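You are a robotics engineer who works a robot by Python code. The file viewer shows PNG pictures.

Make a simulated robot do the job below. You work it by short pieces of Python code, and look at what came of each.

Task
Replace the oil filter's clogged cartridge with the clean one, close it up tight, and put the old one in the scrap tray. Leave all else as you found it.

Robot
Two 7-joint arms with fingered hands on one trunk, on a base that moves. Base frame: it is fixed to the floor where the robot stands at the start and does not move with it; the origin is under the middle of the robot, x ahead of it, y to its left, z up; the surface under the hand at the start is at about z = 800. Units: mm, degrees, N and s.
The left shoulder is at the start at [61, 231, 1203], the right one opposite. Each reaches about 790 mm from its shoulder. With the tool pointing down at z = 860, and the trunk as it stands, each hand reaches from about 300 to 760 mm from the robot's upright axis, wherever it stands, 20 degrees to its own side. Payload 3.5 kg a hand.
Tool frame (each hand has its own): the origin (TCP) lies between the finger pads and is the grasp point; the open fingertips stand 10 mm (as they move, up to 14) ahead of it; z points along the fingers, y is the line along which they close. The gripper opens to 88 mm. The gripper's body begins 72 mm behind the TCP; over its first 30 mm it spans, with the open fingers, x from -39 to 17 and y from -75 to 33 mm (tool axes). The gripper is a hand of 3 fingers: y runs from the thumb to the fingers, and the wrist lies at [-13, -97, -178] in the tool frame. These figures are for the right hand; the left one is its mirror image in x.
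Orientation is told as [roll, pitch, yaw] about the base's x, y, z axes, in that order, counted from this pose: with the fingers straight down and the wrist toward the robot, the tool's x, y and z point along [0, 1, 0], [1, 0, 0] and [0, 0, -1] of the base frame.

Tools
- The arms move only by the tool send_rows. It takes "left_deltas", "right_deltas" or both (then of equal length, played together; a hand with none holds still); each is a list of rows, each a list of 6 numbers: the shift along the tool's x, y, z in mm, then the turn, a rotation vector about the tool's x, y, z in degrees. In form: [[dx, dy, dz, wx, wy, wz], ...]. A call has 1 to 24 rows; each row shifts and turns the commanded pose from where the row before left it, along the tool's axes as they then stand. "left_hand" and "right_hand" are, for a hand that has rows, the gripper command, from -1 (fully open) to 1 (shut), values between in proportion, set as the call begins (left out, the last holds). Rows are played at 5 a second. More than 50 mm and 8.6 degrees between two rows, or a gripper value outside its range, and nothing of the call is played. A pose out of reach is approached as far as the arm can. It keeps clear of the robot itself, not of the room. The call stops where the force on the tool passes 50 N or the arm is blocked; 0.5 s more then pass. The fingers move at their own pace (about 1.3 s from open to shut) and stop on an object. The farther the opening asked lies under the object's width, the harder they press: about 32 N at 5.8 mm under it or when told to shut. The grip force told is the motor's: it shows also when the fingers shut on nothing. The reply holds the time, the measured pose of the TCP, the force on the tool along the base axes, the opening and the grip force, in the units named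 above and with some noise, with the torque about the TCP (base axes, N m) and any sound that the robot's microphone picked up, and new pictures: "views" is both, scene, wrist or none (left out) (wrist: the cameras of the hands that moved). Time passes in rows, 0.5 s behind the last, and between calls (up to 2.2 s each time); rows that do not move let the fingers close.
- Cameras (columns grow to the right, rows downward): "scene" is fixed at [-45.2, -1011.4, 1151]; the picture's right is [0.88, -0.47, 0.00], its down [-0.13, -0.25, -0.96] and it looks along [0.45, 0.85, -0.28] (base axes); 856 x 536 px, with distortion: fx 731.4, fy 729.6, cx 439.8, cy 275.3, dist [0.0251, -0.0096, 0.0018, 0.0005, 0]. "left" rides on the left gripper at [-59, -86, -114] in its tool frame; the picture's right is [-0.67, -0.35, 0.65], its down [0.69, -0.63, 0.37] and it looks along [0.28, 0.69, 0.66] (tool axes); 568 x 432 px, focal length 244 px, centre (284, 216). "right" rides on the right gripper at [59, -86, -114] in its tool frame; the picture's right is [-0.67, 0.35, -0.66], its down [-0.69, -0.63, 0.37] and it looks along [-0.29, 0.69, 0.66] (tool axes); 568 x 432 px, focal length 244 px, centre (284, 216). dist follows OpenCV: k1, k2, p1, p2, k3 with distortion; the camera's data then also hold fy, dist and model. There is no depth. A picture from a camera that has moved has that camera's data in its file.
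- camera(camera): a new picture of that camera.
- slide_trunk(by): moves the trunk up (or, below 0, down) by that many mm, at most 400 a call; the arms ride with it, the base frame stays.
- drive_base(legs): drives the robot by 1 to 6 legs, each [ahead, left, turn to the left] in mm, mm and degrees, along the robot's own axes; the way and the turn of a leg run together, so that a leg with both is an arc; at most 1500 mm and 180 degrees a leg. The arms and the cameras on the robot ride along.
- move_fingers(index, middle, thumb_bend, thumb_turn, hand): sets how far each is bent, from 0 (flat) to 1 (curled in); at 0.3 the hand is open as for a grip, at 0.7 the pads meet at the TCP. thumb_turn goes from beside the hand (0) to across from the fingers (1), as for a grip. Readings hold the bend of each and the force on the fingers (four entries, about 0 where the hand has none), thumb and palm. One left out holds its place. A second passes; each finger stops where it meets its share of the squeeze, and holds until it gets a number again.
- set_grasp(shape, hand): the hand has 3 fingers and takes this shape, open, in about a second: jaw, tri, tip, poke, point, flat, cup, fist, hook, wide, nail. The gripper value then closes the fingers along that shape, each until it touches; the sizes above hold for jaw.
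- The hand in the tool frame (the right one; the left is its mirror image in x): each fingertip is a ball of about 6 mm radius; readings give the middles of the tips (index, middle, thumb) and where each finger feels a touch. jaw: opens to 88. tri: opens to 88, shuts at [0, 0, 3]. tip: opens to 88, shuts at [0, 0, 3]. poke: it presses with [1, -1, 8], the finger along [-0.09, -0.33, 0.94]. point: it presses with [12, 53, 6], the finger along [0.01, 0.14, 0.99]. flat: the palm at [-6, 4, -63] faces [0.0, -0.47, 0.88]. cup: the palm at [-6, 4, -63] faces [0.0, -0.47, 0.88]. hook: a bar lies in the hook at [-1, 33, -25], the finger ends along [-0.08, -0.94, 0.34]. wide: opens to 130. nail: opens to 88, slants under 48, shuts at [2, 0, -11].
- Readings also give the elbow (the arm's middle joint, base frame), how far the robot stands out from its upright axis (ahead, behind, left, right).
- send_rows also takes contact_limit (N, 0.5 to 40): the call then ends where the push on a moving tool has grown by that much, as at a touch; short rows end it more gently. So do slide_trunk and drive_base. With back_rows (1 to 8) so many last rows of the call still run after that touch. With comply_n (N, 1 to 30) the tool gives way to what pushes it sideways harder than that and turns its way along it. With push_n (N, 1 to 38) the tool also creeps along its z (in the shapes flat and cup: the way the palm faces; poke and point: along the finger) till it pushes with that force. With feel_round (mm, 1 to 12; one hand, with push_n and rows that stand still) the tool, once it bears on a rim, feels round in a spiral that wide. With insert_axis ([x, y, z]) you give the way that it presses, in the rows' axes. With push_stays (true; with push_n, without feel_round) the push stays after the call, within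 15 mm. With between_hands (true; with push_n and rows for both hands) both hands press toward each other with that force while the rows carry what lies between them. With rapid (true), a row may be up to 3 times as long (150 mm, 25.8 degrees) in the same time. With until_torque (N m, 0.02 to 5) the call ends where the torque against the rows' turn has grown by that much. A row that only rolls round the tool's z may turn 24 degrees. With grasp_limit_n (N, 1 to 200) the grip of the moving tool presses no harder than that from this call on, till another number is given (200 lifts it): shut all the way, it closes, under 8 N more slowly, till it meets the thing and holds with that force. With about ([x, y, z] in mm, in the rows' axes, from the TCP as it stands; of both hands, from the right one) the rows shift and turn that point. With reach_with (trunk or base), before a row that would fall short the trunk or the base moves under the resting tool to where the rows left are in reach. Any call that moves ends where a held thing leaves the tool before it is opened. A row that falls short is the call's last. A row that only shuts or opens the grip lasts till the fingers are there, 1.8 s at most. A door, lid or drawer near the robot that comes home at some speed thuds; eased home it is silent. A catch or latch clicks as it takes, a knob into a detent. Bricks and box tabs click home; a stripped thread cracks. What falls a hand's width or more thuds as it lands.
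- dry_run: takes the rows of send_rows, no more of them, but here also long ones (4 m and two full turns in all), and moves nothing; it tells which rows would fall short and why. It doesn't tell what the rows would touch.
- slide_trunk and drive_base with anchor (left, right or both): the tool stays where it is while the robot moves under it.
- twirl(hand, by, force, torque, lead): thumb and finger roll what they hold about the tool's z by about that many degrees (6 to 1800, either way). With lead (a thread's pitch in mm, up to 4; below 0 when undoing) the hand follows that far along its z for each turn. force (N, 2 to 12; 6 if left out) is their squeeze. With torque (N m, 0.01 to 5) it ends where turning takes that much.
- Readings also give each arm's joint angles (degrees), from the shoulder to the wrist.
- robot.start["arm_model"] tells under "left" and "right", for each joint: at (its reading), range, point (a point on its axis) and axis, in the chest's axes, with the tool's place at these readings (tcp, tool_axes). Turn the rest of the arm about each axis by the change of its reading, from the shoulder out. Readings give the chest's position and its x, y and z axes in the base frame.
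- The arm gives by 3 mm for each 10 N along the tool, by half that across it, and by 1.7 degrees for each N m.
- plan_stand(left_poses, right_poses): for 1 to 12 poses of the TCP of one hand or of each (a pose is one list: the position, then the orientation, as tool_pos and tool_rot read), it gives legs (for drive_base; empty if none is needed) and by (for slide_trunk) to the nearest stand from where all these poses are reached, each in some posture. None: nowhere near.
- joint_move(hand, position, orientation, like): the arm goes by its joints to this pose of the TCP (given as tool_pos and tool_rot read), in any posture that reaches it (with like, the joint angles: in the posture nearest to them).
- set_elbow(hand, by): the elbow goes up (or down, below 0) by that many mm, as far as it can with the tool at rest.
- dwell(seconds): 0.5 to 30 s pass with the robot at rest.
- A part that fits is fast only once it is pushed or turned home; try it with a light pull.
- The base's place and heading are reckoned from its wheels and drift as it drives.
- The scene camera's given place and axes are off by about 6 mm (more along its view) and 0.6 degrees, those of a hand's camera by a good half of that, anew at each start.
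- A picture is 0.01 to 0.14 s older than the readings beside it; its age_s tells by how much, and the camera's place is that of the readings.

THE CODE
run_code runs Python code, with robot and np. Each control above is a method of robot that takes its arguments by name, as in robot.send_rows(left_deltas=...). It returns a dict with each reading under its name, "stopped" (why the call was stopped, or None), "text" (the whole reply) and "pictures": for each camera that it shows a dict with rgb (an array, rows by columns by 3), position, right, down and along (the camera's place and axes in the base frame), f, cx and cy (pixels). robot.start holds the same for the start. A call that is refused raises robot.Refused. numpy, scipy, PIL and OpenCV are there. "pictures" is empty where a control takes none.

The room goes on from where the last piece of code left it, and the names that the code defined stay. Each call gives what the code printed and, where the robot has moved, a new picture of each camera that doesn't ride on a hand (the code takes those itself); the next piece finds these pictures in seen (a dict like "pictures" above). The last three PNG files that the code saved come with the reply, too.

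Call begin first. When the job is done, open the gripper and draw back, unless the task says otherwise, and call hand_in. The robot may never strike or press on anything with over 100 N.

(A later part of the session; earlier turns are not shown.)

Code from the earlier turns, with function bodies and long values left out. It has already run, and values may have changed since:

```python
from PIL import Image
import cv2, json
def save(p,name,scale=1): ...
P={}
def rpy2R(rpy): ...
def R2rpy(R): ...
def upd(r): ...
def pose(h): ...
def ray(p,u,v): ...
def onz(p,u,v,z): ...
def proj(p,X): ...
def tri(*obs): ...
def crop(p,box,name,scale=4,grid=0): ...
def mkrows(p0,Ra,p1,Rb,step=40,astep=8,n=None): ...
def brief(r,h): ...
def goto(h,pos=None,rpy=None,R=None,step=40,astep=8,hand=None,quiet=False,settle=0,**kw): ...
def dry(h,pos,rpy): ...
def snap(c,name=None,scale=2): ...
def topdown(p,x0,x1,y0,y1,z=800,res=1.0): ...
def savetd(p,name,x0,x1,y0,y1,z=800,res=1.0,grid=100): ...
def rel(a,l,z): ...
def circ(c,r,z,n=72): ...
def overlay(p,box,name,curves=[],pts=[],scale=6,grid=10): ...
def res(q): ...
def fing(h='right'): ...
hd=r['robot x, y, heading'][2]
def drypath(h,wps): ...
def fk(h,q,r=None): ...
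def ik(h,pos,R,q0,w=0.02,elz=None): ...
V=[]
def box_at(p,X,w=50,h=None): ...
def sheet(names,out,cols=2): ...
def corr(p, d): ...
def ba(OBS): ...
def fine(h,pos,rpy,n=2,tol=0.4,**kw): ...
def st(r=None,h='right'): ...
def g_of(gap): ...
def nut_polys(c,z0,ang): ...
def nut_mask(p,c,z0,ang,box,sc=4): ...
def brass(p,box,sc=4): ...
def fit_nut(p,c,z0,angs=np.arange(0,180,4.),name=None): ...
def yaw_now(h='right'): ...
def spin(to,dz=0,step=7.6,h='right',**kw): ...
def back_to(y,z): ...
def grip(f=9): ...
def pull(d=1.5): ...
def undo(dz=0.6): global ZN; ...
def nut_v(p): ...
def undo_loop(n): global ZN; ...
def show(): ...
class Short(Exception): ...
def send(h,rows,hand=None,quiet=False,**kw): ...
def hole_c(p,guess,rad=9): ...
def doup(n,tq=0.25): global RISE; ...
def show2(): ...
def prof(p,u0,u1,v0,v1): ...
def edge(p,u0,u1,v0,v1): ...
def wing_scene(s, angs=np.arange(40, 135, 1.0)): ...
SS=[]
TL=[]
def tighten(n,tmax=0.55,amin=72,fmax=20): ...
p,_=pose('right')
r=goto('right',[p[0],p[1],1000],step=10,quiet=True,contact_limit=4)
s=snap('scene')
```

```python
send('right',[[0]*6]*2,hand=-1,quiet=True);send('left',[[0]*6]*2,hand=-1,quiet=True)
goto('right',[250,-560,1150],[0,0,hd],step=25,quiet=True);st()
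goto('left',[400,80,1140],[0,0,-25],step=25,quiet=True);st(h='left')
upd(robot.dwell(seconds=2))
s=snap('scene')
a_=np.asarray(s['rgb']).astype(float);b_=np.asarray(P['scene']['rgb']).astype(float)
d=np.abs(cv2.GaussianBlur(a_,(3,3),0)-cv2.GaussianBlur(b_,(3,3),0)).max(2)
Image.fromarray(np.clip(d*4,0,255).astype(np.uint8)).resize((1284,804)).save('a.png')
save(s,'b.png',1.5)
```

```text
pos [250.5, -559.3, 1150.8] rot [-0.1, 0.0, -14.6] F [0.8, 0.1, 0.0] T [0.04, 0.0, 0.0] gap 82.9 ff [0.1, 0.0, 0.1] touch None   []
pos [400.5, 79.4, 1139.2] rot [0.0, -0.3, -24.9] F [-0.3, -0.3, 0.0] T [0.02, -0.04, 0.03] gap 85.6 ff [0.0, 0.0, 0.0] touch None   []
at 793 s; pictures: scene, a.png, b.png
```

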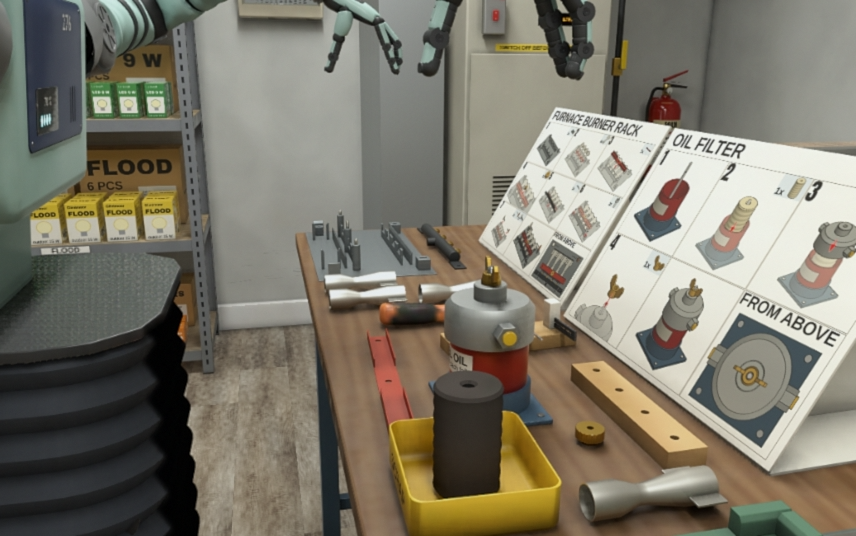

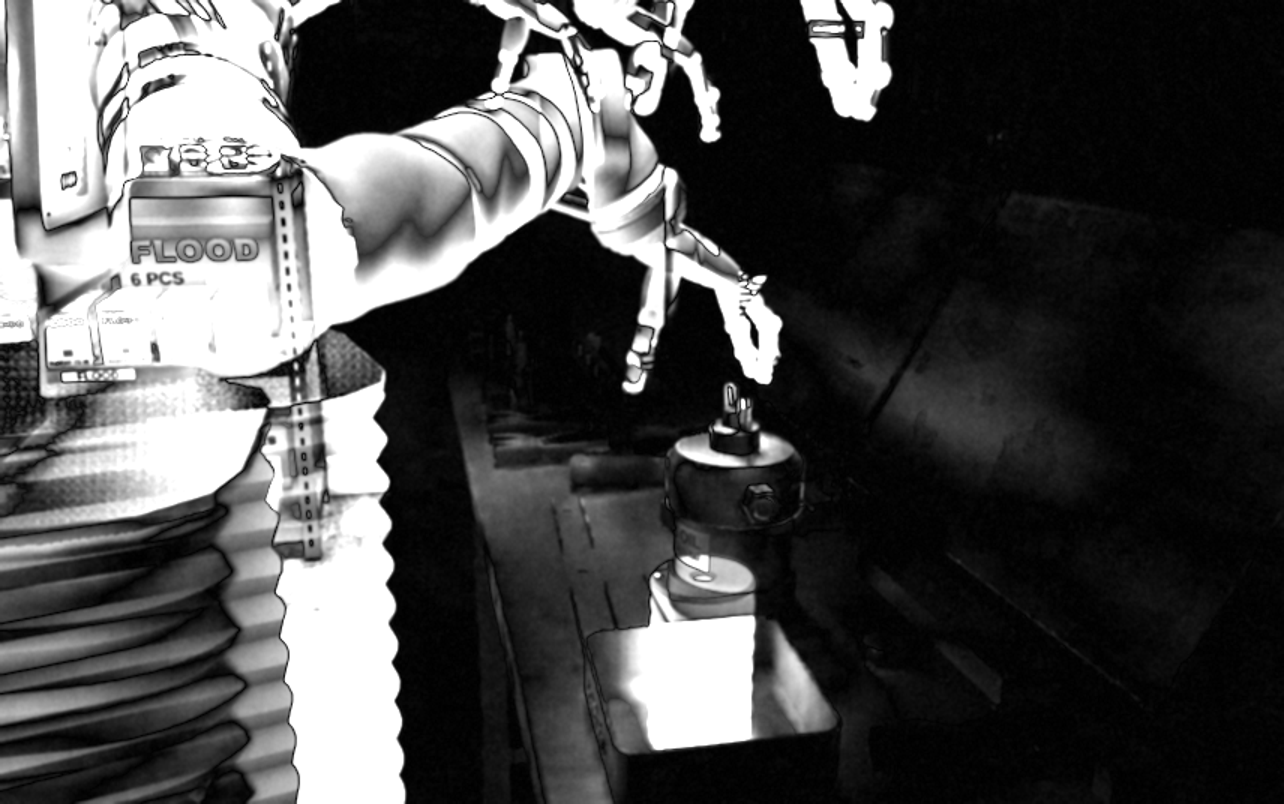

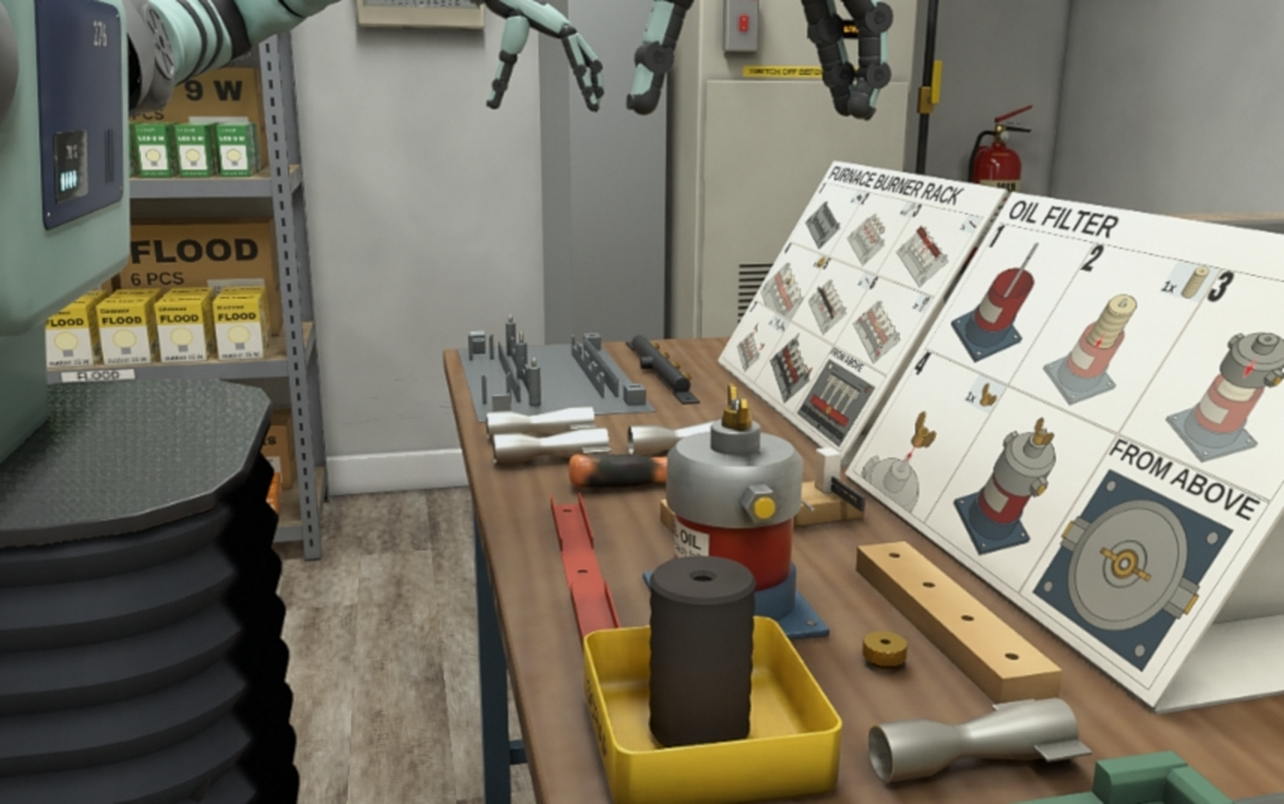

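Request:
hand_in()

```text
Handed in.
```

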